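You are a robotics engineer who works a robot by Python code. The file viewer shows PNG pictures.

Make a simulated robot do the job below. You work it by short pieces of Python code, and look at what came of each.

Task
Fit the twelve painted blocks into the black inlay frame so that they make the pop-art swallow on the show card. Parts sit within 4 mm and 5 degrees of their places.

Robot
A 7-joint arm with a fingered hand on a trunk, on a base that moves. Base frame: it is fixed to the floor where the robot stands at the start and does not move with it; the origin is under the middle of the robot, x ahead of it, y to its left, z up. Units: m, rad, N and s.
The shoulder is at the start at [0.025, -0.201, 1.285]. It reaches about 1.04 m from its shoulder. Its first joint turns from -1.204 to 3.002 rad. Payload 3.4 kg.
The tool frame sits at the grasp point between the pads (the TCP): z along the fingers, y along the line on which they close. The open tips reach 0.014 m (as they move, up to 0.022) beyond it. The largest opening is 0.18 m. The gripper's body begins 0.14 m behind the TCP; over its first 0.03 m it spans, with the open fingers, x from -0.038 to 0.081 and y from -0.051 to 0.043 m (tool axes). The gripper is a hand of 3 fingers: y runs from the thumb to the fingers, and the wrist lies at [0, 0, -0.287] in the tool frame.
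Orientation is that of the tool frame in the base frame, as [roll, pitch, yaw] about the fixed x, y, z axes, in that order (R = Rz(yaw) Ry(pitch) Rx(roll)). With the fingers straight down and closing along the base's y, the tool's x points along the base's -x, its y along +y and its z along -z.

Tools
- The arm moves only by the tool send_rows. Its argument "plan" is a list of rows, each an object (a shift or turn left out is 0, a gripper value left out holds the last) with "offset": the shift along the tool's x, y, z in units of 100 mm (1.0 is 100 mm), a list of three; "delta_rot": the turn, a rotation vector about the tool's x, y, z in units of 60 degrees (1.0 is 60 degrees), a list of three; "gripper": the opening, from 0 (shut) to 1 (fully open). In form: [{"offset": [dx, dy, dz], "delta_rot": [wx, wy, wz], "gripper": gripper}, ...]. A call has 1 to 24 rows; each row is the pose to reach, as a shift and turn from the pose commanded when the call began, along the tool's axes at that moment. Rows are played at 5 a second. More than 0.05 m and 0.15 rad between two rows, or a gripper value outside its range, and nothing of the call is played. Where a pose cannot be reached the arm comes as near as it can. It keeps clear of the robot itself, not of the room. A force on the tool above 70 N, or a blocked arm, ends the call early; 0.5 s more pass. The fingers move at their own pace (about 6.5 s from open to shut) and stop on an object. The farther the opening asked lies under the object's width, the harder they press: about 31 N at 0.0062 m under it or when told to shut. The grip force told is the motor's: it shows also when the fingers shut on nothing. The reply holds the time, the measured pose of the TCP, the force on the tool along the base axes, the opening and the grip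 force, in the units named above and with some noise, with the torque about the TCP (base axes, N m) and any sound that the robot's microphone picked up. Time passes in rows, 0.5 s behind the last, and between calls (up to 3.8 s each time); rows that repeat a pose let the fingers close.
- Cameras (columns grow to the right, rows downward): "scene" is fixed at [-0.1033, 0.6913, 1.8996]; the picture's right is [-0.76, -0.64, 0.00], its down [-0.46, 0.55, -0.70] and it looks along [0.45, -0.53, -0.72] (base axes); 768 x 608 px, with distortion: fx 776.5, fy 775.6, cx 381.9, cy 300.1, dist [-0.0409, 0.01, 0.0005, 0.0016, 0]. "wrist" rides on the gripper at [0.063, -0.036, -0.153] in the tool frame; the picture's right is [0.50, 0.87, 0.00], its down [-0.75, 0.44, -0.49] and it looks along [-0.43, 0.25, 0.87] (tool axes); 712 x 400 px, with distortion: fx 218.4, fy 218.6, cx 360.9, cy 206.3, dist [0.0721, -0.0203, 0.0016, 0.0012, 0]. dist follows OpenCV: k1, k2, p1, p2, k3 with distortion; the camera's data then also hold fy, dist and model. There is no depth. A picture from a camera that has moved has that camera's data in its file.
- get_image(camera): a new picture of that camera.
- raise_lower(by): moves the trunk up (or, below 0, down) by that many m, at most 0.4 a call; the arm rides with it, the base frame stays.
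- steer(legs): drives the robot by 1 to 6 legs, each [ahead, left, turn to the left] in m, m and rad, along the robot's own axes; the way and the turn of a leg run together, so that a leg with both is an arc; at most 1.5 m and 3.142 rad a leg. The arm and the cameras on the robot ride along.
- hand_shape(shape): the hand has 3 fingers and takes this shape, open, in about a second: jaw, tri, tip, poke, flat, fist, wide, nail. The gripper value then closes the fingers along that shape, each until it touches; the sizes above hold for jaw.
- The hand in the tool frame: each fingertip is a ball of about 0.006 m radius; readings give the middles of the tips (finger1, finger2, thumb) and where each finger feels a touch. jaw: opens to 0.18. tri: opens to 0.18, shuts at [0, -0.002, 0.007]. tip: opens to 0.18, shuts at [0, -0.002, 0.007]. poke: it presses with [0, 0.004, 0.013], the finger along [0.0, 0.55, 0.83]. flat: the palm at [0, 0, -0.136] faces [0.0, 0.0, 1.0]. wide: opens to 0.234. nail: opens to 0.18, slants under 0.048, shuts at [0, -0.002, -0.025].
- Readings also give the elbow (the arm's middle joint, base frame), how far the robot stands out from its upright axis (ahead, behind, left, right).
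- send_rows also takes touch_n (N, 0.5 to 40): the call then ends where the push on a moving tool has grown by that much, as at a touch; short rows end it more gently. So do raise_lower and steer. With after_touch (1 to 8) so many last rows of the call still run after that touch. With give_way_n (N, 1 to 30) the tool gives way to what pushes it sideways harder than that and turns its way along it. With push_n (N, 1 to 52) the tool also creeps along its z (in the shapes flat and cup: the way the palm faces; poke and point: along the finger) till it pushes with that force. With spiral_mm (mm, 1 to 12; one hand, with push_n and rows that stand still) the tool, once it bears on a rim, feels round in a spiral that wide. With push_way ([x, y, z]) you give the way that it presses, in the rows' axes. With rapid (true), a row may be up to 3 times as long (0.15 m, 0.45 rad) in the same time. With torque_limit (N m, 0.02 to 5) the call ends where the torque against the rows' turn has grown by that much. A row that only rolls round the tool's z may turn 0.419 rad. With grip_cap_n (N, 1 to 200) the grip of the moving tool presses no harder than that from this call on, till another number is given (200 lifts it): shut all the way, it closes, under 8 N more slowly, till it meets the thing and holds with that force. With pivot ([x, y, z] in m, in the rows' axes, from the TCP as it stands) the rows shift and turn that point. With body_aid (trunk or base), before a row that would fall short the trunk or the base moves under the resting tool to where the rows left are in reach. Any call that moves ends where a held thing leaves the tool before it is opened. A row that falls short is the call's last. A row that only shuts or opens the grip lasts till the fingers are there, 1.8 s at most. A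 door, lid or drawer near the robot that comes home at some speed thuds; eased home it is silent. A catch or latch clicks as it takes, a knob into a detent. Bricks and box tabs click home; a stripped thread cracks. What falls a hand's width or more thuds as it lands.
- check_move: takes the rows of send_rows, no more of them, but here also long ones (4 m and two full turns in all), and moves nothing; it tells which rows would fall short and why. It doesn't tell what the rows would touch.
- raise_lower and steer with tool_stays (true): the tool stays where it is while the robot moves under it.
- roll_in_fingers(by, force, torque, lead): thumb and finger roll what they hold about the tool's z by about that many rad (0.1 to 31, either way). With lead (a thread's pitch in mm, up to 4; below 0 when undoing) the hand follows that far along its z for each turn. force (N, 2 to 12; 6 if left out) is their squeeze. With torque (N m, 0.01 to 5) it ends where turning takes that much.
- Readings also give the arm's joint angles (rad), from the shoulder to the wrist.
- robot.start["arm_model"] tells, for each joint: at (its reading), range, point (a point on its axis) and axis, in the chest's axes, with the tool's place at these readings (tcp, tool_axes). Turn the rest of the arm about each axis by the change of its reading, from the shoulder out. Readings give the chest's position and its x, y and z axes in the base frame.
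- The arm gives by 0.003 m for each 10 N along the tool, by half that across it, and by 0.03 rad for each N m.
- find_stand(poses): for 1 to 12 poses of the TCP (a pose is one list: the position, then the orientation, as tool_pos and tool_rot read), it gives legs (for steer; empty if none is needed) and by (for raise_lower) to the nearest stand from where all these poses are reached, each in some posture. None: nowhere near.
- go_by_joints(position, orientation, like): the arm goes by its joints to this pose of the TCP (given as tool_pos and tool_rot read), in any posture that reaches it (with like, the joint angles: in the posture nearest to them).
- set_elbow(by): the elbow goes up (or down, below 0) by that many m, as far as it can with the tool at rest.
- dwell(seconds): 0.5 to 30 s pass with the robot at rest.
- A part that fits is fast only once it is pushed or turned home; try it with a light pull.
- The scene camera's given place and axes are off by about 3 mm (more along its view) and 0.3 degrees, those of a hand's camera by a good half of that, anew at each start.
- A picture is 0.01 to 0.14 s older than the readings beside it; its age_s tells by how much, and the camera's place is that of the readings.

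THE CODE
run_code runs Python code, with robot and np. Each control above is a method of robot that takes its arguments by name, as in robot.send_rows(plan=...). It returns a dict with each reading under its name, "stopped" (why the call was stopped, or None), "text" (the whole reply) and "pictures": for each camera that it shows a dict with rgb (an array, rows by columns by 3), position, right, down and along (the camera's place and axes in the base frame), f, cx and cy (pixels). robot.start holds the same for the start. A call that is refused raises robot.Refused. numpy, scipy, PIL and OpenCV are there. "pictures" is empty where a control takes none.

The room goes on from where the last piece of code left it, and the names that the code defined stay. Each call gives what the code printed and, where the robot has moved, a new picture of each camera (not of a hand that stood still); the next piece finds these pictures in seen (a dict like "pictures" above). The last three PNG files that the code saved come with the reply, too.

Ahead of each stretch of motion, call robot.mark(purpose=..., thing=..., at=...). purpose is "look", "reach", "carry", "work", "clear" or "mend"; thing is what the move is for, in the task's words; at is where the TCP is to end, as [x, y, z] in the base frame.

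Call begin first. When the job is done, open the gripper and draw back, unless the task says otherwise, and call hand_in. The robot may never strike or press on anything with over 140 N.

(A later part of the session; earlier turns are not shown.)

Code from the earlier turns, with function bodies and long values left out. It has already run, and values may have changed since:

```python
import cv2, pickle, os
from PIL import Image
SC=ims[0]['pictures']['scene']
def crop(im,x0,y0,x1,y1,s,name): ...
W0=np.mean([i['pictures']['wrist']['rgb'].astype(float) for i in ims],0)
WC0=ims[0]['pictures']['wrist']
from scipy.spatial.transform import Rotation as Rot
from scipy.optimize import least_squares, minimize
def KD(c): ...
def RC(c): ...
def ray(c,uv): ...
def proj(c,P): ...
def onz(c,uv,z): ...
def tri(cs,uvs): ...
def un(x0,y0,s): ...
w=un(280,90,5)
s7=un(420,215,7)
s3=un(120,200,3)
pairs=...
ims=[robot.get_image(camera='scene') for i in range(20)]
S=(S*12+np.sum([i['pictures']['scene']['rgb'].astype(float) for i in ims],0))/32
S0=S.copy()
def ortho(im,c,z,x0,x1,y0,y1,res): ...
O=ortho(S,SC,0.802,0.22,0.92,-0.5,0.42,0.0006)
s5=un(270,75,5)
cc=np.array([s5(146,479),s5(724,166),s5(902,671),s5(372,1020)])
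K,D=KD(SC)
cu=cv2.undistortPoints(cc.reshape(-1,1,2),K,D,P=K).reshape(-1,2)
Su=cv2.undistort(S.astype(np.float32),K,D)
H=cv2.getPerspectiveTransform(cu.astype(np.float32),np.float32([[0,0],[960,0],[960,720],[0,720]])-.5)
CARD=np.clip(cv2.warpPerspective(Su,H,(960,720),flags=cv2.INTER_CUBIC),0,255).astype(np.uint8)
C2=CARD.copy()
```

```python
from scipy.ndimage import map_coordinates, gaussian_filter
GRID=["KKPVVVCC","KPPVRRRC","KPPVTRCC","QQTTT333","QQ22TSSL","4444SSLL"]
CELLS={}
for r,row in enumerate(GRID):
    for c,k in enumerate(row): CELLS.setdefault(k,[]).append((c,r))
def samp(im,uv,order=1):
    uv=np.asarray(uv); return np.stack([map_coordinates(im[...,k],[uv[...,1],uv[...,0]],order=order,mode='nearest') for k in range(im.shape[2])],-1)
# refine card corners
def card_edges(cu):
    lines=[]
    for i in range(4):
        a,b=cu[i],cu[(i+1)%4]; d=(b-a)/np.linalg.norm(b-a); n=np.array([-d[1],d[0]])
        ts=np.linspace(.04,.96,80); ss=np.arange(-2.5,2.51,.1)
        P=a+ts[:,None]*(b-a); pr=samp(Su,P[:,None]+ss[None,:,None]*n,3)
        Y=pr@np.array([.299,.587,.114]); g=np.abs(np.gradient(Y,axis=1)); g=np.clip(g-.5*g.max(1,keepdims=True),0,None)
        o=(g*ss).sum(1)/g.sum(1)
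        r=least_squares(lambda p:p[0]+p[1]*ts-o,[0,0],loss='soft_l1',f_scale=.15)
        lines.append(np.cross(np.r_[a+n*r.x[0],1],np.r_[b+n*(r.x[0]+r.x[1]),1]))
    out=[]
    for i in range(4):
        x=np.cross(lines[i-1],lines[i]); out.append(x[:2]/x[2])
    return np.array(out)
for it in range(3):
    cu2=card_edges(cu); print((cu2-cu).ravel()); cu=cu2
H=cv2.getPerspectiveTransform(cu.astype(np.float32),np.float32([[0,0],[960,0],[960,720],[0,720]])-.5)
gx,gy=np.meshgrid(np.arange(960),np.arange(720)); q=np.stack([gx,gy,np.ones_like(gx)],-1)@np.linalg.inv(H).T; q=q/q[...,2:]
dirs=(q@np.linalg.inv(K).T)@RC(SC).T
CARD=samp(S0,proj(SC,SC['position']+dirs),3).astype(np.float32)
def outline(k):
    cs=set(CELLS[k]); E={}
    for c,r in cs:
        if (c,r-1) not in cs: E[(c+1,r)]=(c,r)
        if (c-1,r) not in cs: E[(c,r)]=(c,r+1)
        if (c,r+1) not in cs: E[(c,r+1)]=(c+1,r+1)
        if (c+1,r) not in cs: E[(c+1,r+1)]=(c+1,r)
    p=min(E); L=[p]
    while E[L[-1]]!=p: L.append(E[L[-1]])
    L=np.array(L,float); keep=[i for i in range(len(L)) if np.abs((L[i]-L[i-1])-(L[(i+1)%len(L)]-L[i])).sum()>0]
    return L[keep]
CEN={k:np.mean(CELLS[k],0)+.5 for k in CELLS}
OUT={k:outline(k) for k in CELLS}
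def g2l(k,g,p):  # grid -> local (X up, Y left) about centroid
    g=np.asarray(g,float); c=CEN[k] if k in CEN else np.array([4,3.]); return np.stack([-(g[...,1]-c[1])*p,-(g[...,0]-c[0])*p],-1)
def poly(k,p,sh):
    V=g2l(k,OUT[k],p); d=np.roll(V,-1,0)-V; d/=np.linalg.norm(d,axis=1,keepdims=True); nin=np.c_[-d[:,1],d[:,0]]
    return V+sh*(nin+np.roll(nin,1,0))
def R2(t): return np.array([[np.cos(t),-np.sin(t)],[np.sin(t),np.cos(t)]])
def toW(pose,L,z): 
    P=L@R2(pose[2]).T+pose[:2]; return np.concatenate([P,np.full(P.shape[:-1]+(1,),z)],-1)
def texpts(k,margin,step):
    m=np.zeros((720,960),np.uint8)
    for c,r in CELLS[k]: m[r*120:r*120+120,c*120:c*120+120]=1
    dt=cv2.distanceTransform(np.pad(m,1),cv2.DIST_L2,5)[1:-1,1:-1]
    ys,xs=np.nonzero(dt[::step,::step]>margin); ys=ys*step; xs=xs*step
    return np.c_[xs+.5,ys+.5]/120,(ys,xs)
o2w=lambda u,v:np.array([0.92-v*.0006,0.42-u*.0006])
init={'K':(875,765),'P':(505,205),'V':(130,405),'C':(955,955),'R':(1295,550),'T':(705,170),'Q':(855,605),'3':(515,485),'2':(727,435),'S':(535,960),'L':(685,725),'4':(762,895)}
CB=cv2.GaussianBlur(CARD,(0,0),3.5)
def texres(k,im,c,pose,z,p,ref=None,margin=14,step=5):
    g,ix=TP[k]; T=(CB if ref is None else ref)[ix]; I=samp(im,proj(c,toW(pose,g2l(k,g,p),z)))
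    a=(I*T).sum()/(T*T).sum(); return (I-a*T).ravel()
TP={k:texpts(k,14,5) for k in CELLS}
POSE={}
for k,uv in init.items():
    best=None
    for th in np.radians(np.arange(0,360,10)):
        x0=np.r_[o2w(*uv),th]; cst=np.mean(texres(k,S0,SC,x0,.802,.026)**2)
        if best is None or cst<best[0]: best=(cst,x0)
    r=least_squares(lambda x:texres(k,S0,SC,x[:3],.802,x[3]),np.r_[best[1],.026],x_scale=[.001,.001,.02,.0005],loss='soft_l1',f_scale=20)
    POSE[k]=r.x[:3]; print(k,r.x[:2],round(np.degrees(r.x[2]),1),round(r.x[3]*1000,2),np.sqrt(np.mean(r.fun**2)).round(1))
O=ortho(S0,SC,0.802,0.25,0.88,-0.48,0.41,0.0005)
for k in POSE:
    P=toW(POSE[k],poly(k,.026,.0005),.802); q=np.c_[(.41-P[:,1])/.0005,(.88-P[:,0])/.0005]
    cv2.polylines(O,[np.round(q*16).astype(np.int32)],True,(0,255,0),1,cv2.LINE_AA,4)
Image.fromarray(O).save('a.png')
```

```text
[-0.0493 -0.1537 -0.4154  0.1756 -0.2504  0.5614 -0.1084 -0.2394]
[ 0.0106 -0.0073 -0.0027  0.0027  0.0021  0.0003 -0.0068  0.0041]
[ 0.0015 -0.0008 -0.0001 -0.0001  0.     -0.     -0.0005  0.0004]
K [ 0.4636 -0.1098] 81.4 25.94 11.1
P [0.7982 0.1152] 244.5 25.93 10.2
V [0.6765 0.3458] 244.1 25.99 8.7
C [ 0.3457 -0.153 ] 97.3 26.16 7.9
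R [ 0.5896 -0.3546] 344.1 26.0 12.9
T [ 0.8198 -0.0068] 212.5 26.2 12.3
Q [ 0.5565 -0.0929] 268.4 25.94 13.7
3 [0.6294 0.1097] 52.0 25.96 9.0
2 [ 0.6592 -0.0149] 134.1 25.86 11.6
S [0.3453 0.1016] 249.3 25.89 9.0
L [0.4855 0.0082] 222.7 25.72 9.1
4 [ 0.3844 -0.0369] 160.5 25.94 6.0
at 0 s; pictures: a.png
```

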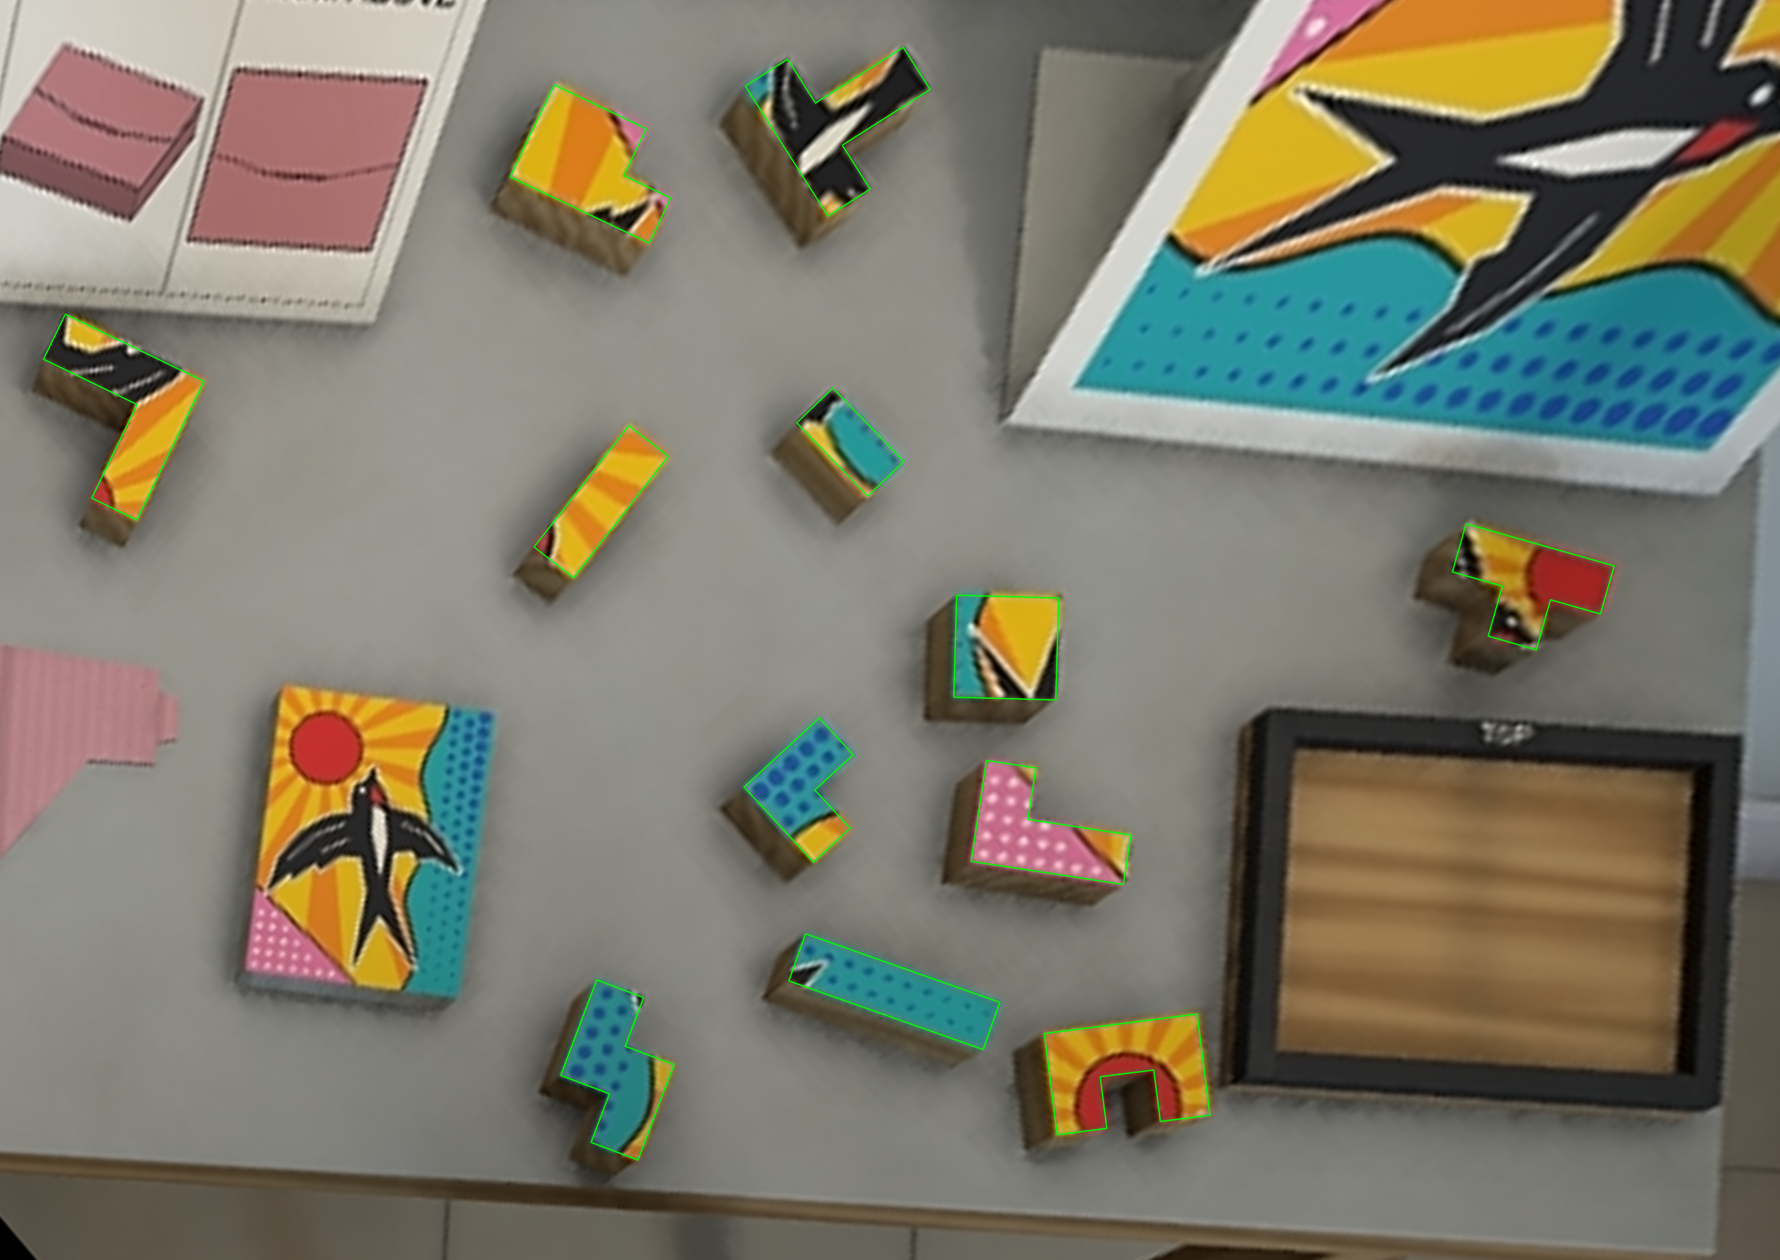

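```python
def inpoly(V,P):
    x,y=P[...,0],P[...,1]; ins=np.zeros(x.shape,bool)
    for a,b in zip(V,np.roll(V,-1,0)):
        if a[1]==b[1]: continue
        ins^=((a[1]>y)!=(b[1]>y))&(x<(b[0]-a[0])*(y-a[1])/(b[1]-a[1])+a[0])
    return ins
def rect(a,b): return np.array([[a,b],[-a,b],[-a,-b],[a,-b]],float)
def occl(P,cpos,prisms):
    d=cpos-P; d/=d[:,2:3]; oc=np.zeros(len(P),bool)
    hs=np.arange(.0012,.032,.0012); Q=P[:,None]+d[:,None]*hs[None,:,None]
    for V,z0,z1,hole in prisms:
        m=(Q[...,2]>z0)&(Q[...,2]<z1)
        if np.min(np.linalg.norm(P[:,:2]-V.mean(0),axis=1))>.25: continue
        i=inpoly(V,Q)&m
        if hole is not None: i&=~inpoly(hole,Q)
        oc|=i.any(1)
    return oc
def adj(c,d):  # camera correction in camera axes: d[:3] shift, d[3:6] rotvec
    R=RC(c); R2_=R@Rot.from_rotvec(d[3:6]).as_matrix(); o={k:v for k,v in c.items() if k!='rgb'}
    o['position']=c['position']+R@d[:3]; o['right'],o['down'],o['along']=R2_.T; return o
def meas_edge(im,c,A,B,ts,rng=2.5,minc=12):
    P=A+ts[:,None]*(B-A); u=proj(c,P); u2=proj(c,P+(B-A)*1e-3); d=u2-u; d/=np.linalg.norm(d,axis=1,keepdims=True)+1e-12; n=np.c_[-d[:,1],d[:,0]]
    ss=np.arange(-rng,rng+.01,.125); Q=(u[:,None]+ss[None,:,None]*n[:,None])
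    pr=0
    for o in(-.6,0,.6):
        q=(Q+o*d[:,None]).astype(np.float32); pr=pr+np.stack([map_coordinates(im[k],[q[...,1],q[...,0]],order=3,prefilter=False,mode='nearest') for k in range(3)],-1)/3
    g=np.linalg.norm(np.gradient(pr,axis=1),axis=2)/.125
    j=(g*np.exp(-.5*(ss/(rng*1.0))**2)).argmax(1); pk=g[np.arange(len(j)),j]
    wv=np.clip(g-.55*pk[:,None],0,None)*(np.abs(ss[None]-ss[j][:,None])<1.3); o=(wv*ss).sum(1)/(wv.sum(1)+1e-9)
    h,w_=im[0].shape
    ok=(pk>minc)&(np.abs(ss[j])<rng-.4)&(u[:,0]>4)&(u[:,0]<w_-5)&(u[:,1]>4)&(u[:,1]<h-5)
    return u+o[:,None]*n,n,ok,pk
from scipy.ndimage import spline_filter
def prep(im):
    Y=im@np.array([.299,.587,.114]); return [spline_filter(x,3) for x in (Y,.35*(im[...,0]-Y),.35*(im[...,2]-Y))]
G=dict(p=.026,sh=.0005,zt=.802,z0=.779,zr=.797,zf=.785,fx=.439,fy=-.342,fth=-.07,ia=.079,ib=.105,rw=.015)
for k in POSE:
    for i in range(3): G[k+'_%d'%i]=POSE[k][i]
for i in range(6): G['s%d'%i]=0.;G['w%d'%i]=0.
gp=lambda G,k:np.array([G[k+'_%d'%i] for i in range(3)])
gf=lambda G:np.array([G['fx'],G['fy'],G['fth']])
gc=lambda G,n:np.array([G[n+'%d'%i] for i in range(6)])
def loops(G,keys):
    L={}
    for k in keys:
        V=poly(k,G['p'],G['sh']); L[k,'t']=toW(gp(G,k),V,G['zt']); L[k,'b']=toW(gp(G,k),V,G['z0'])
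    f=gf(G); I=rect(G['ia'],G['ib']); O=rect(G['ia']+G['rw'],G['ib']+G['rw'])
    L['F','it']=toW(f,I,G['zr']);L['F','ib']=toW(f,I,G['zf']);L['F','ot']=toW(f,O,G['zr']);L['F','ob']=toW(f,O,G['zf'])
    return L
def vcam(G,v):
    c=adj(v['c'],gc(G,v['n']))
    if v.get('own') and v['own']+'0' in G: c=adj(c,gc(G,v['own']))
    return c
def measure(G,v,rng):
    c=vcam(G,v); L=loops(G,v['keys']); M=[]
    pr=[(L[k,'t'][:,:2],G['z0'],G['zt'],None) for k in v['keys']]+[(L['F','ot'][:,:2],G['z0'],G['zr'],L['F','it'][:,:2])]+v.get('extra',[])
    for key,V in L.items():
        if key[0]=='F' and v.get('noframe'): continue
        for i in range(len(V)):
            A,B=V[i],V[(i+1)%len(V)]; ln=np.linalg.norm(B-A); d=(B-A)/ln; nout=np.array([d[1],-d[0],0])*(-1 if key[1][0]=='i' else 1)
            facing=(c['position']-A)@nout>0
            uu=proj(c,np.array([A,B,(A+B)/2,(A+B)/2+[0,0,.012]]))
            if (uu[:,0]<-900).any(): continue
            e=(uu[1]-uu[0]);lp=np.linalg.norm(e);e/=lp; sep=abs(e[0]*(uu[3]-uu[2])[1]-e[1]*(uu[3]-uu[2])[0])
            if key[1] in('b','ib','ob') and (not facing or sep<(1.5 if key[1]=='b' else 2.2)): continue
            if key[1]=='t' and facing and sep<1.3: continue
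            if key[1] in('it','ot') and facing and sep<3.5: continue
            mg=max(.0025/ln,2/lp)
            if mg>.4: continue
            ts=np.linspace(mg,1-mg,int(np.clip(lp/2,2,40))); P=A+ts[:,None]*(B-A)
            u,n,ok,pk=meas_edge(v['im'],c,A,B,ts,rng,8)
            ok&=~occl(P+nout*.0004,c['position'],pr)
            if v.get('mask') is not None:
                ok&=v['mask'][np.clip(u[:,1].round().astype(int),0,v['mask'].shape[0]-1),np.clip(u[:,0].round().astype(int),0,v['mask'].shape[1]-1)]==0
            if ok.sum(): M.append((key,i,ts[ok],u[ok],n[ok]))
    return M
def eres(G,v,M):
    c=vcam(G,v); L=loops(G,v['keys'])
    P=np.concatenate([L[key][i]+ts[:,None]*(L[key][(i+1)%len(L[key])]-L[key][i]) for key,i,ts,u,n in M])
    return ((proj(c,P)-np.concatenate([m[3] for m in M]))*np.concatenate([m[4] for m in M])).sum(1)
PRI={}
for i in range(3): PRI['s%d'%i]=(0,.003);PRI['s%d'%(i+3)]=(0,.004);PRI['w%d'%i]=(0,.0016);PRI['w%d'%(i+3)]=(0,.0025)
PRI['s2']=(0,.005)
def bundle(G,views,free,rngs=(3,2,1.6),verbose=True):
    G=dict(G)
    for rng in rngs:
        Ms=[measure(G,v,rng) for v in views]
        def f(x):
            g=dict(G); g.update(zip(free,x))
            r=np.concatenate([eres(g,v,M) for v,M in zip(views,Ms)])/.3
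            r=np.sign(r)*np.sqrt(np.log1p(r*r))*.5
            return np.r_[r,[(g[k]-PRI[k][0])/PRI[k][1] for k in free if k in PRI]]
        r=least_squares(f,[G[k] for k in free],x_scale=.001,max_nfev=12)
        G.update(zip(free,r.x))
    sd=dict(zip(free,np.sqrt(np.diag(np.linalg.pinv(r.jac.T@r.jac)))))
    if verbose:
        for v,M in zip(views,Ms): e=eres(G,v,M); print(v['n'],len(e),'mad',np.median(np.abs(e)).round(3))
        print({k:(round(G[k]*1000,2),round(sd[k]*1000,2)) for k in free if '_' not in k}.__repr__().replace('np.float64',''))
    return G
def overlay(G,v,box,s,name,pts=True):
    x0,y0,x1,y1=box; im=cv2.resize(np.clip(v['rgb'][y0:y1,x0:x1],0,255).astype(np.uint8),None,fx=s,fy=s,interpolation=cv2.INTER_CUBIC)
    c=vcam(G,v); L=loops(G,v['keys']); T=lambda u:np.round(((u-[x0,y0]+.5)*s-.5)*16).astype(np.int32)
    for key,i,ts,u,n in measure(G,v,1.6):
        A,B=L[key][i],L[key][(i+1)%len(L[key])]
        cv2.polylines(im,[T(proj(c,A+np.linspace(0,1,10)[:,None]*(B-A)))],False,(0,255,0),1,cv2.LINE_AA,4)
        if pts:
            for q in T(u): cv2.circle(im,tuple(int(a) for a in q),20,(255,0,255),-1,cv2.LINE_AA,4)
    Image.fromarray(im).save(name)
VS=dict(n='s',c=SC,rgb=S0,im=prep(S0),keys=list(POSE))
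VW=dict(n='w',c=WC0,rgb=W0,im=prep(W0),keys=list('KPCRQ32L4'))
import time;t=time.time()
G1=bundle(G,[VS],['fx','fy','fth','ia','ib','rw','zr','zf','z0'])
# initial wrist correction from the hand-picked corners
Pp=[onz(SC,a,.802)[0] for k,(a,b) in pairs.items() if k in('C1','C2','C3','C4','pink','red','red2','I4','L')]; Up=[b for k,(a,b) in pairs.items() if k in('C1','C2','C3','C4','pink','red','red2','I4','L')]
r=least_squares(lambda d:np.r_[(proj(adj(WC0,d),np.array(Pp))-Up).ravel()/.5,d/.005],np.zeros(6)); print(r.x)
for i in range(6): G1['w%d'%i]=r.x[i]
G1=bundle(G1,[VS,VW],list(G1)); print(time.time()-t)
overlay(G1,VS,(350,215,600,415),6,'a.png'); overlay(G1,VW,(290,130,510,365),6,'b.png')
```

```text
s 888 mad 0.19
{'fx': ((78344.23), (3426.23)), 'fy': ((-213423.1), (11824.34)), 'fth': ((-50.79), (5.52)), 'ia': ((9999.81), (5626.03)), 'ib': ((-3957.18), (14248.05)), 'rw': ((11115.24), (8620.21)), 'zr': ((-211101.22), (10702.39)), 'zf': ((-70092.15), (0.0)), 'z0': ((779.63), (0.15))}
[-0.0009 -0.0035 -0.0113  0.0018  0.0031 -0.0024]
code6:96: RuntimeWarning: invalid value encountered in sqrt
  sd=dict(zip(free,np.sqrt(np.diag(np.linalg.pinv(r.jac.T@r.jac)))))
s 867 mad 0.111
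w 436 mad 0.162
{'p': ((26.11), (0.13)), 'sh': ((0.25), (0.09)), 'zt': ((795.11), (2.45)), 'z0': ((773.38), (2.53)), 'zr': ((-6197233.26), (18223.48)), 'zf': ((-70091.76), (nan)), 'fx': ((-1448371.04), (9295.91)), 'fy': ((-5986543.36), (20452.74)), 'fth': ((-52.3), (8.67)), 'ia': ((4048457.34), (8714.0)), 'ib': ((-145669.33), (8163.15)), 'rw': ((371590.23), (11963.36)), 's0': ((-2.36), (2.5)), 'w0': ((-0.22), (1.57)), 's1': ((1.89), (2.31)), 'w1': ((-0.23), (1.52)), 's2': ((3.92), (4.59)), 'w2': ((-0.89), (1.53)), 's3': ((0.11), (1.28)), 'w3': ((-0.18), (1.2)), 's4': ((-4.02), (1.83)), 'w4': ((0.13), (2.06)), 's5': ((3.56), (1.65)), 'w5': ((-1.75), (1.65))}
4.810869932174683
at 0 s; pictures: a.png, b.png
```

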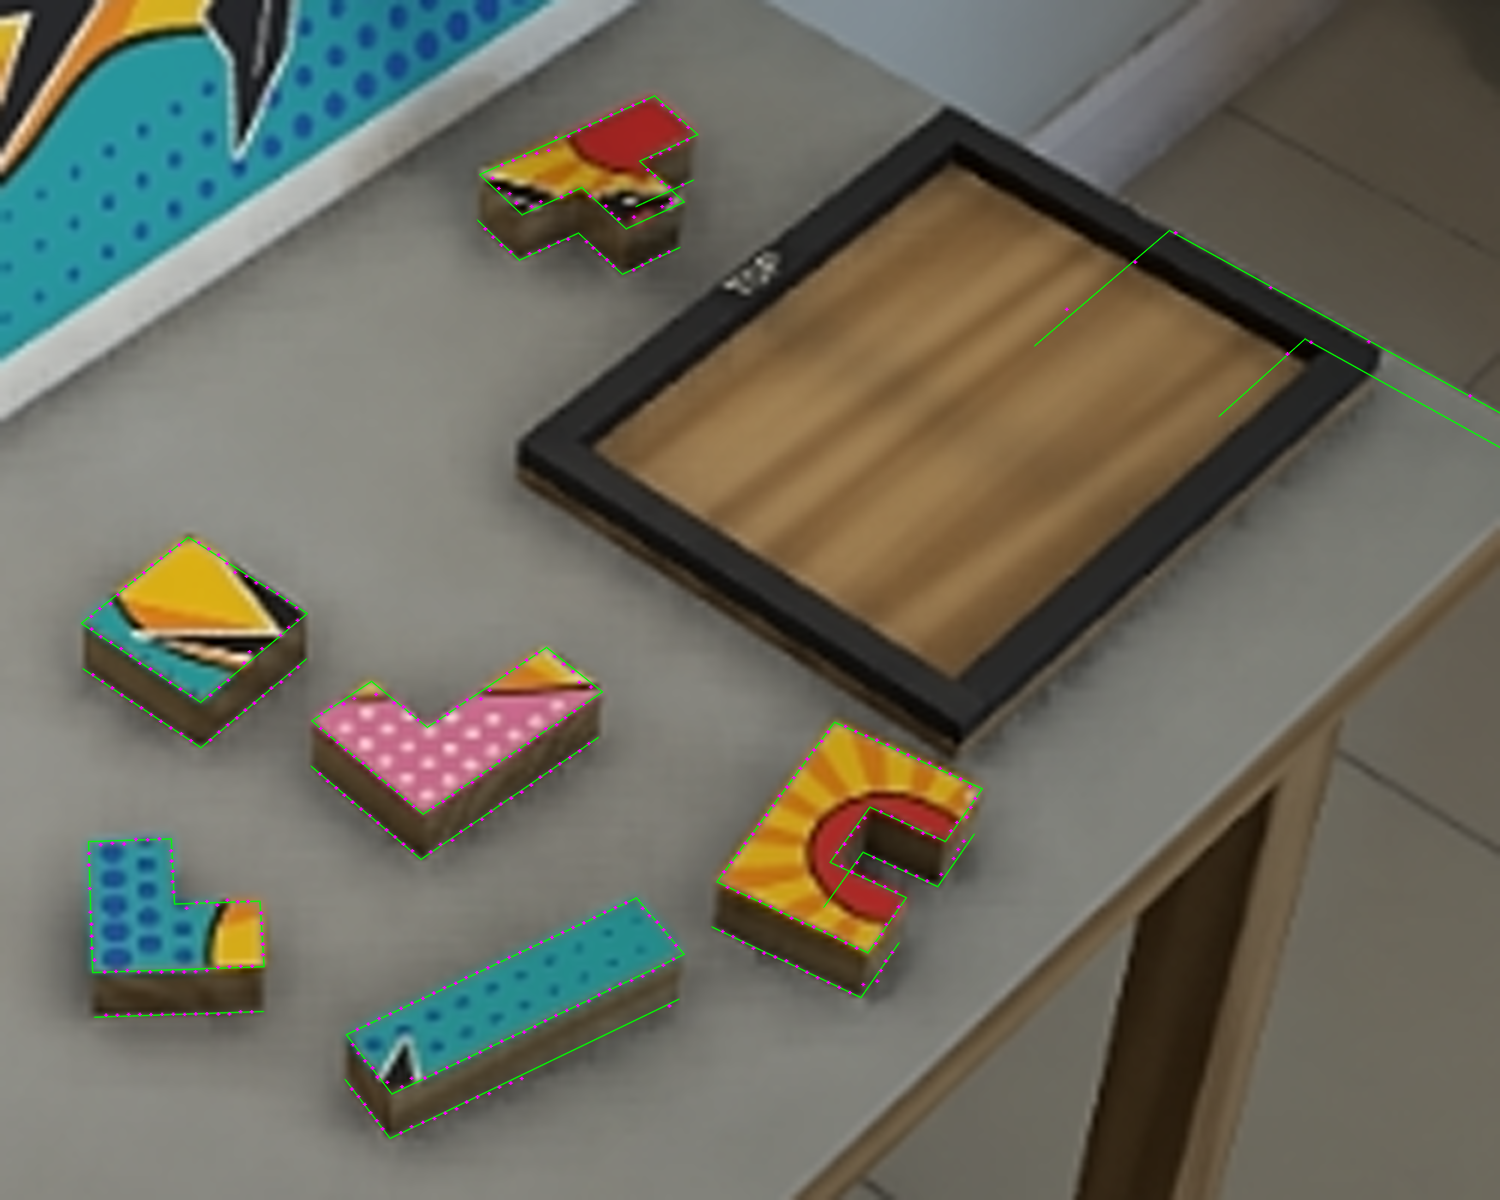

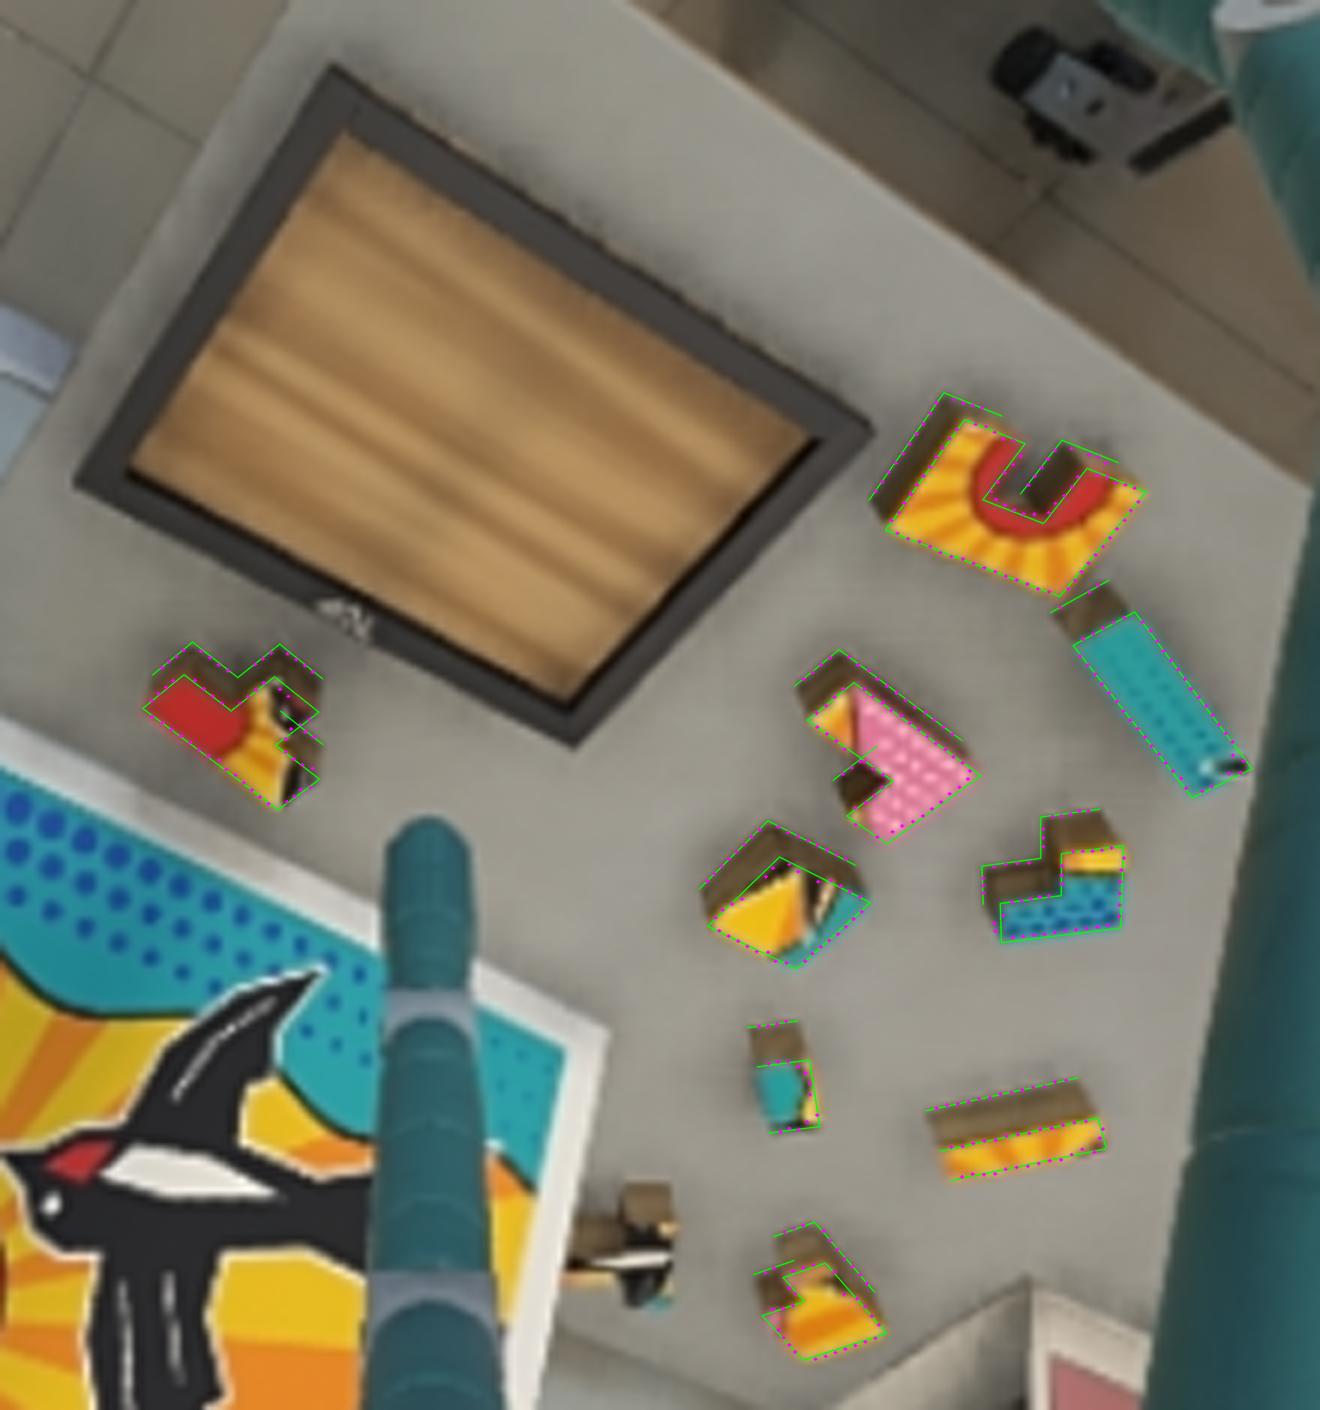

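```python
G1.update(zr=.791,zf=.779,ia=.079,ib=.105,rw=.014)
cs=vcam(G1,VS);cw=vcam(G1,VW)
Pf=np.array([tri([cs,cw],pairs[k])[0] for k in('fr near right','fr far right','fr far left','fr near left')]);print(Pf)
G1.update(fx=Pf[:,0].mean(),fy=Pf[:,1].mean(),zr=Pf[:,2].mean(),fth=np.arctan2(*(Pf[1]+Pf[2]-Pf[0]-Pf[3])[1::-1]))
G1=bundle(G1,[VS,VW],list(G1))
overlay(G1,VS,(420,215,600,385),7,'a.png'); overlay(G1,VW,(290,130,490,280),7,'b.png')
for k in POSE: print(k,gp(G1,k)[:2],np.degrees(gp(G1,k)[2]).round(1))
cs=vcam(G1,VS)
print('table',onz(cs,[s7(1343,528),s3(748,958),s7(400,0),s3(140,315)],G1['z0']))
cb=onz(cs,[s5(345,1085),s5(948,688)],G1['z0']);print('card bottom',cb)
def cardfit(x):
    d=cb[1]-cb[0];d/=np.linalg.norm(d);n=np.array([-d[1],d[0],0]);u=n*x[0]+[0,0,x[1]]
    return (proj(cs,cb+u)-[s5(52,392),s5(722,47)]).ravel()
r=least_squares(cardfit,[.1,.3]);print(r.x,r.fun)
print('card2',onz(cs,[s3(246,520),(0,516)],G1['z0']))
```

```text
[[ 0.3358 -0.4498  0.7927]
 [ 0.5221 -0.4622  0.7918]
 [ 0.5369 -0.225   0.7919]
 [ 0.3521 -0.2137  0.7904]]
s 1234 mad 0.084
w 648 mad 0.122
{'p': ((26.1), (0.13)), 'sh': ((0.25), (0.09)), 'zt': ((795.87), (2.31)), 'z0': ((774.16), (2.38)), 'zr': ((792.71), (2.33)), 'zf': ((782.71), (2.38)), 'fx': ((436.78), (1.94)), 'fy': ((-337.69), (1.64)), 'fth': ((-61.68), (2.19)), 'ia': ((79.06), (0.34)), 'ib': ((105.01), (0.4)), 'rw': ((13.84), (0.22)), 's0': ((-2.92), (2.48)), 'w0': ((-0.14), (1.58)), 's1': ((1.43), (2.41)), 'w1': ((-0.42), (1.53)), 's2': ((4.21), (4.55)), 'w2': ((-0.92), (1.53)), 's3': ((0.06), (1.28)), 'w3': ((-0.72), (1.21)), 's4': ((-3.26), (1.63)), 'w4': ((0.31), (1.87)), 's5': ((2.71), (1.58)), 'w5': ((-2.26), (1.69))}
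K [ 0.4717 -0.1074] 81.1
P [0.8083 0.1171] 243.7
V [0.6864 0.3481] 243.8
C [ 0.3536 -0.1503] 97.3
R [ 0.5975 -0.3523] 343.4
T [ 0.8299 -0.0047] 213.0
Q [ 0.5657 -0.0906] 268.3
3 [0.6384 0.1116] 52.1
2 [ 0.6677 -0.0128] 133.1
S [0.3531 0.1042] 249.3
L [0.4937 0.0104] 222.4
4 [ 0.3922 -0.0346] 160.4
table [[ 0.2684 -0.4663  0.7742]
 [ 0.3125  0.2419  0.7742]
 [ 0.62   -0.4877  0.7742]
 [ 0.9358  0.1461  0.7742]]
card bottom [[ 0.6935 -0.1048  0.7742]
 [ 0.6554 -0.4692  0.7742]]
[0.1519 0.2637] [-0.4496  0.36    0.3667 -0.3107]
card2 [[0.7448 0.2166 0.7742]
 [0.7687 0.6229 0.7742]]
at 0 s; pictures: a.png, b.png
```

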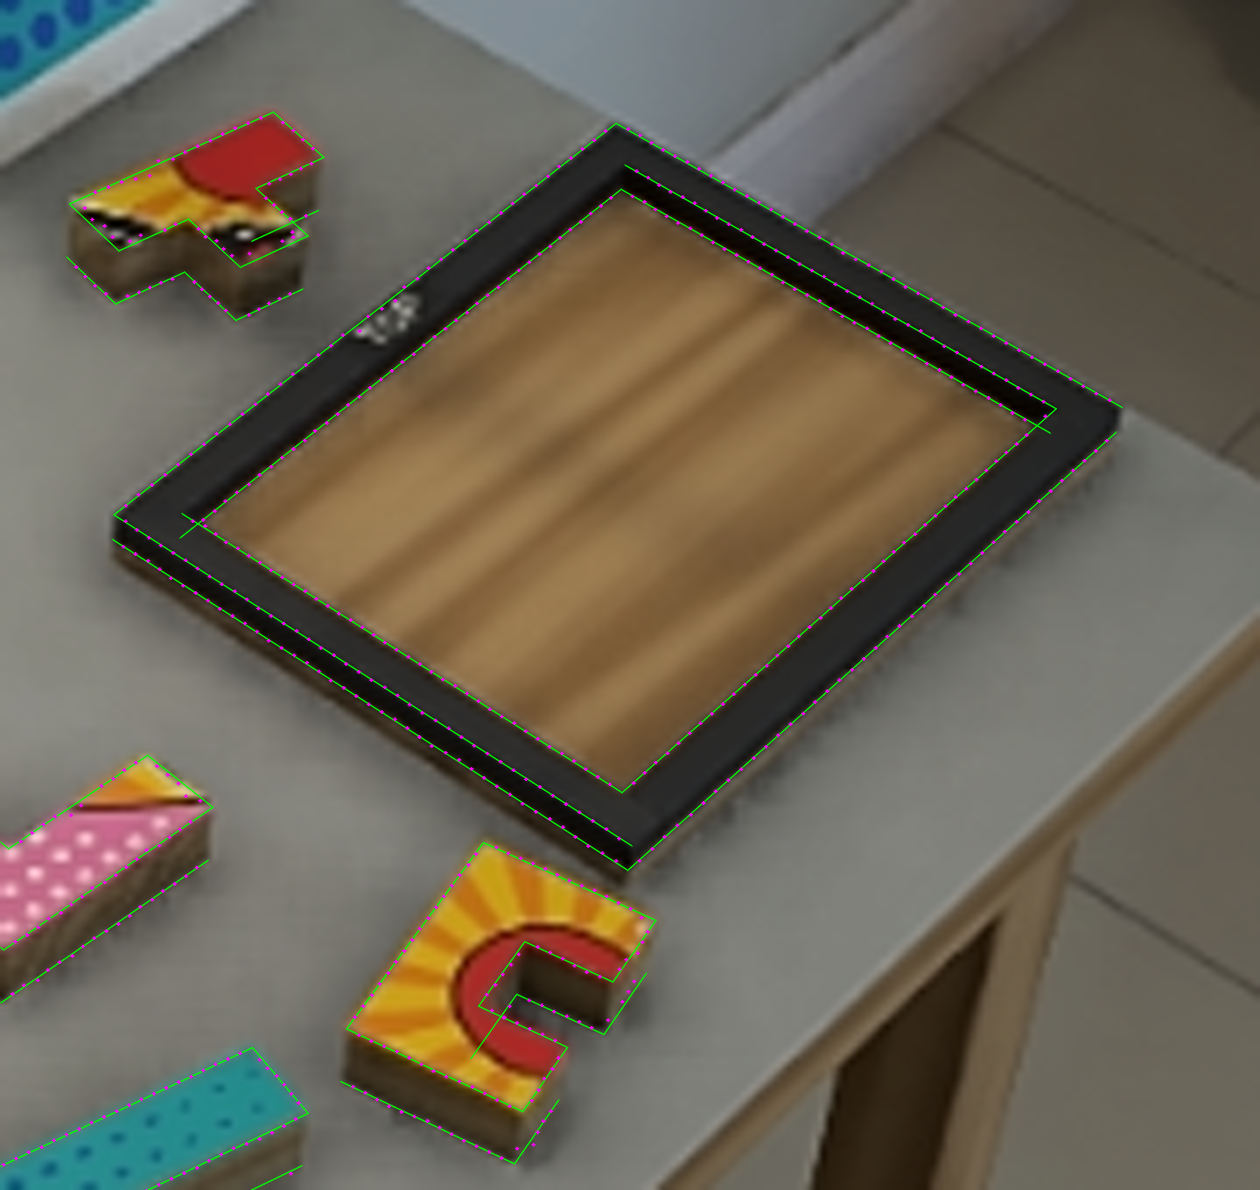

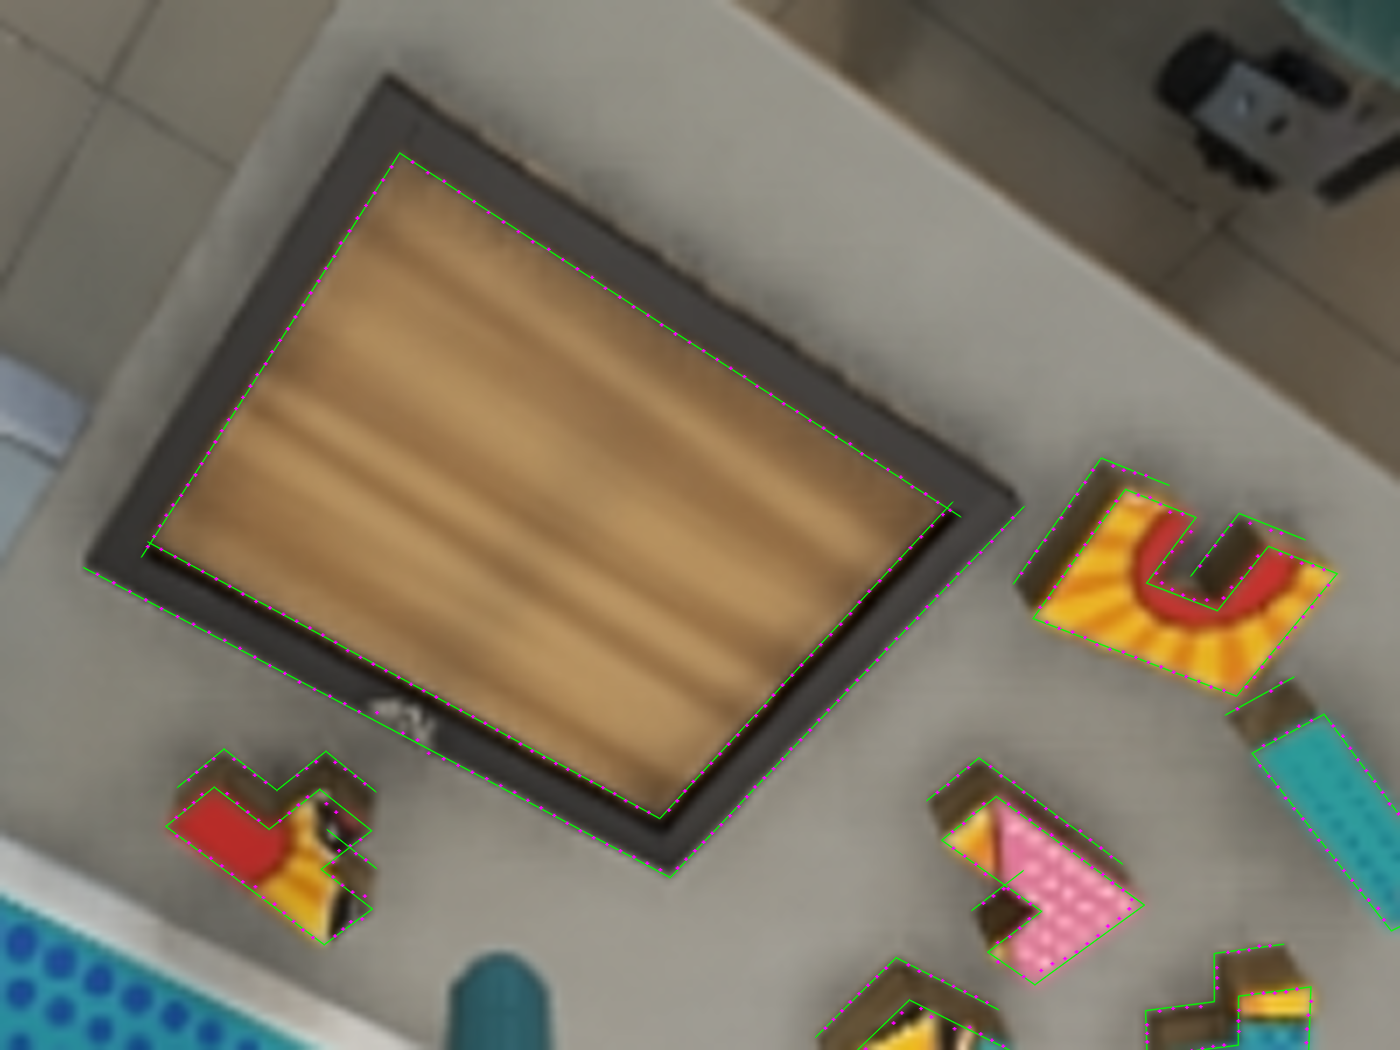

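```python
crop(S0,540,0,768,240,5,'a.png')
def sdist(V,P):
    P=np.asarray(P,float); A=V;B=np.roll(V,-1,0);d=B-A;L=np.linalg.norm(d,axis=1);d=d/L[:,None]
    q=P[...,None,:]-A;t=np.clip((q*d).sum(-1),0,L);ds=np.linalg.norm(q-t[...,None]*d,axis=-1).min(-1)
    return np.where(inpoly(V,P),-ds,ds)
RB=.006
def grasps(k,sh=.0005):
    V=poly(k,.026,sh);A=V;d=np.roll(V,-1,0)-V;L=np.linalg.norm(d,axis=1);d/=L[:,None];n=np.c_[d[:,1],-d[:,0]];N=len(V);out=[]
    for a in range(0,120,5):
        u=np.array([[np.cos(t),np.sin(t)] for t in np.radians([a,a+120,a+240])])
        cand=[[e for e in range(N) if n[e]@u[i]>.45] for i in range(3)]
        for e0 in cand[0]:
         for e1 in cand[1]:
          for e2 in cand[2]:
            es=[e0,e1,e2];M=np.array([np.r_[n[e],n[e]@u[i]] for i,e in enumerate(es)]);b=np.array([n[e]@A[e]+RB for e in es])
            x,_,rk,_=np.linalg.lstsq(M,b,rcond=1e-6)
            if np.abs(M@x-b).max()>1e-6: continue
            xs=[x] if rk==3 else [x+np.linalg.svd(M)[2][2]*s for s in np.arange(-.05,.05,.0005)]
            for x in xs:
                if x[2]<.012: continue
                T=x[:2]+x[2]*u; mg=min(min((T[i]-A[e])@d[e],L[e]-(T[i]-A[e])@d[e]) for i,e in enumerate(es))
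                if mg<.002: continue
                if sdist(V,T).min()<RB-1e-5 or sdist(V,T+.006*u).min()<RB+.0025: continue
                out.append(dict(a=a,c=x[:2],r=x[2],es=tuple(es),mg=mg,T=T,u=u,par=rk==2,ang=np.degrees(np.arccos([min(1,n[e]@u[i]) for i,e in enumerate(es)])).round()))
    return out
NOM={k:g2l('F',CEN[k],.026) for k in CELLS}
def blockers(k,g):
    return ''.join(j for j in CELLS if j!=k and min(sdist(poly(j,.026,.0005)+NOM[j],g['T']+NOM[k]+s*g['u']).min() for s in(0,.004))<RB+.0015)
GR={k:grasps(k) for k in CELLS}
for k in CELLS:
    best={}
    for g in GR[k]:
        if g['a']%30: continue
        g['bl']=blockers(k,g); key=(g['a'],g['es'],g['bl']); sc=min(g['mg'],.007)-.2*np.linalg.norm(g['c'])
        if key not in best or sc>best[key][0]: best[key]=(sc,g)
    print(k)
    for key,(sc,g) in best.items(): print('   ',key,'PAR' if g['par'] else '',(g['c']*1000).round(1),'r',round(g['r']*1000,1),'mg',round(g['mg']*1000,1),g['ang'])
```

```text
K
    (0, (5, 0, 3), 'P')  [13.3  3.6] r 24.7 mg 11.7 [ 0. 30. 60.]
    (30, (0, 0, 2), 'PQ') PAR [-20.5  12.7] r 24.7 mg 3.1 [60. 60.  0.]
    (30, (0, 0, 2), 'P') PAR [-2.  12.7] r 24.7 mg 9.0 [60. 60.  0.]
    (60, (0, 1, 2), 'PQ')  [-29.6   6.5] r 21.4 mg 12.5 [30.  0. 30.]
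    (90, (0, 2, 5), 'P')  [16.6  0.3] r 24.7 mg 11.7 [ 0. 60. 30.]
P
    (30, (5, 1, 2), 'KVQ')  [-7.8  7.5] r 36.4 mg 2.4 [30. 30.  0.]
    (60, (0, 1, 2), 'KVTQ')  [-2.9  2.6] r 36.4 mg 2.4 [30.  0. 30.]
V
    (0, (5, 0, 3), 'PR')  [ 9.4 12.7] r 24.7 mg 11.7 [ 0. 30. 60.]
    (30, (0, 0, 2), 'PRT') PAR [-16.5  21.8] r 24.7 mg 11.0 [60. 60.  0.]
    (30, (0, 0, 2), 'PR') PAR [-5.5 21.8] r 24.7 mg 8.6 [60. 60.  0.]
    (30, (5, 3, 4), 'CR')  [ 15.6 -33.5] r 21.4 mg 12.5 [30. 30.  0.]
    (60, (0, 1, 2), 'PRT')  [-33.5  15.6] r 21.4 mg 12.5 [30.  0. 30.]
    (60, (5, 3, 5), 'R') PAR [21.8 -5.5] r 24.7 mg 8.6 [60.  0. 60.]
    (60, (5, 3, 5), 'CR') PAR [ 21.8 -24.5] r 24.7 mg 3.0 [60.  0. 60.]
    (90, (0, 2, 5), 'PR')  [12.7  9.4] r 24.7 mg 11.7 [ 0. 60. 30.]
C
    (0, (7, 1, 6), 'R')  [19.8 -7.5] r 24.7 mg 11.7 [ 0. 60. 30.]
    (30, (0, 4, 6), 'VR3') PAR [ 0.  13.1] r 42.0 mg 2.1 [60. 60.  0.]
    (30, (2, 5, 6), 'R3')  [-23.1  -4.2] r 24.7 mg 11.7 [60. 30.  0.]
    (30, (7, 2, 6), 'R')  [23.1 -4.2] r 24.7 mg 11.7 [30. 60.  0.]
    (60, (3, 5, 6), 'R3')  [-19.8  -7.5] r 24.7 mg 11.7 [60.  0. 30.]
    (90, (2, 6, 6), 'R') PAR [  0.  -16.6] r 24.7 mg 13.5 [ 0. 60. 60.]
R
    (0, (7, 1, 4), 'VCT')  [0.3 2.9] r 24.7 mg 6.0 [ 0. 60. 30.]
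    (0, (7, 1, 5), 'VCT') PAR [0.3 0. ] r 24.7 mg 8.9 [ 0. 60. 60.]
    (0, (7, 2, 5), 'VCT')  [ 0.3 -2.9] r 24.7 mg 6.0 [ 0. 30. 60.]
    (60, (7, 3, 7), 'VC3') PAR [ 4. -0.] r 42.0 mg 2.1 [60.  0. 60.]
T
    (30, (6, 1, 4), 'V32')  [ 2.9 -9.4] r 24.7 mg 6.0 [60. 30.  0.]
    (30, (6, 2, 4), 'V32') PAR [ 0.  -9.4] r 24.7 mg 8.9 [60. 60.  0.]
    (30, (7, 2, 4), 'V32')  [-2.9 -9.4] r 24.7 mg 6.0 [30. 60.  0.]
    (90, (0, 1, 7), 'PVQ2')  [ 0.  33.5] r 21.4 mg 12.5 [ 0. 30. 30.]
    (90, (0, 3, 5), 'RQS')  [0.  3.5] r 51.4 mg 5.9 [ 0. 30. 30.]
Q
    (0, (3, 0, 2), 'KP24')  [-4.9 -0. ] r 36.4 mg 2.4 [ 0. 30. 30.]
    (30, (3, 1, 2), 'KT24')  [-0.   4.9] r 36.4 mg 2.4 [30. 30.  0.]
    (60, (0, 1, 2), 'KPT4')  [ 4.9 -0. ] r 36.4 mg 2.4 [30.  0. 30.]
    (90, (0, 1, 3), 'PT24')  [ 0.  -4.9] r 36.4 mg 2.4 [ 0. 30. 30.]
3
    (0, (3, 1, 1), 'CSL') PAR [-6.2  0. ] r 24.7 mg 17.1 [ 0. 60. 60.]
    (0, (3, 1, 1), 'CRSL') PAR [-6.2  6. ] r 24.7 mg 11.1 [ 0. 60. 60.]
    (0, (3, 1, 1), 'CRTSL') PAR [-6.2  7.5] r 24.7 mg 9.6 [ 0. 60. 60.]
    (30, (3, 1, 2), 'CSL')  [ -0.  -23.1] r 21.4 mg 12.5 [30. 30.  0.]
    (60, (3, 1, 3), 'CRTS') PAR [6.2 7.5] r 24.7 mg 9.6 [60.  0. 60.]
    (60, (3, 1, 3), 'CRS') PAR [ 6.2 -0. ] r 24.7 mg 17.1 [60.  0. 60.]
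    (60, (3, 1, 3), 'CRSL') PAR [ 6.2 -6. ] r 24.7 mg 11.1 [60.  0. 60.]
    (90, (0, 1, 3), 'CRTS')  [ 0.  23.1] r 21.4 mg 12.5 [ 0. 30. 30.]
2
    (0, (3, 1, 1), 'TS4') PAR [-6.2  0. ] r 24.7 mg 4.1 [ 0. 60. 60.]
    (0, (3, 1, 1), 'TQS4') PAR [-6.2  1. ] r 24.7 mg 3.1 [ 0. 60. 60.]
    (30, (3, 1, 2), 'T4')  [ -0.  -10.1] r 21.4 mg 12.5 [30. 30.  0.]
    (60, (3, 1, 3), 'TQ4') PAR [ 6.2 -0. ] r 24.7 mg 4.1 [60.  0. 60.]
    (90, (0, 1, 3), 'TQ4')  [ 0.  10.1] r 21.4 mg 12.5 [ 0. 30. 30.]
S
    (30, (6, 1, 2), 'TL')  [-10.1   6.2] r 24.7 mg 10.6 [60. 30.  0.]
    (90, (6, 2, 5), 'T3L')  [10.1 -6.2] r 24.7 mg 10.6 [ 0. 60. 30.]
L
    (30, (4, 1, 2), 'S')  [-5.8 -2.5] r 24.7 mg 11.7 [60. 30.  0.]
    (60, (5, 1, 2), 'S')  [-2.5 -5.8] r 24.7 mg 11.7 [60.  0. 30.]
4
    (0, (3, 1, 1), '2S') PAR [ -6.2 -27. ] r 24.7 mg 3.1 [ 0. 60. 60.]
    (0, (3, 1, 1), '2') PAR [-6.2 -7.5] r 24.7 mg 22.6 [ 0. 60. 60.]
    (0, (3, 1, 1), 'Q2') PAR [-6.2  0. ] r 24.7 mg 30.1 [ 0. 60. 60.]
    (0, (3, 1, 1), 'Q') PAR [-6.2  7. ] r 24.7 mg 23.1 [ 0. 60. 60.]
    (30, (3, 1, 2), '2S')  [ -0.  -36.1] r 21.4 mg 12.5 [30. 30.  0.]
    (60, (3, 1, 3), 'Q2') PAR [ 6.2 -0. ] r 24.7 mg 30.1 [60.  0. 60.]
    (60, (3, 1, 3), 'TQ2') PAR [  6.2 -20.5] r 24.7 mg 9.6 [60.  0. 60.]
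    (60, (3, 1, 3), 'TQ2S') PAR [  6.2 -27. ] r 24.7 mg 3.1 [60.  0. 60.]
    (90, (0, 1, 3), 'Q')  [ 0.  36.1] r 21.4 mg 12.5 [ 0. 30. 30.]
at 0 s; pictures: a.png
```

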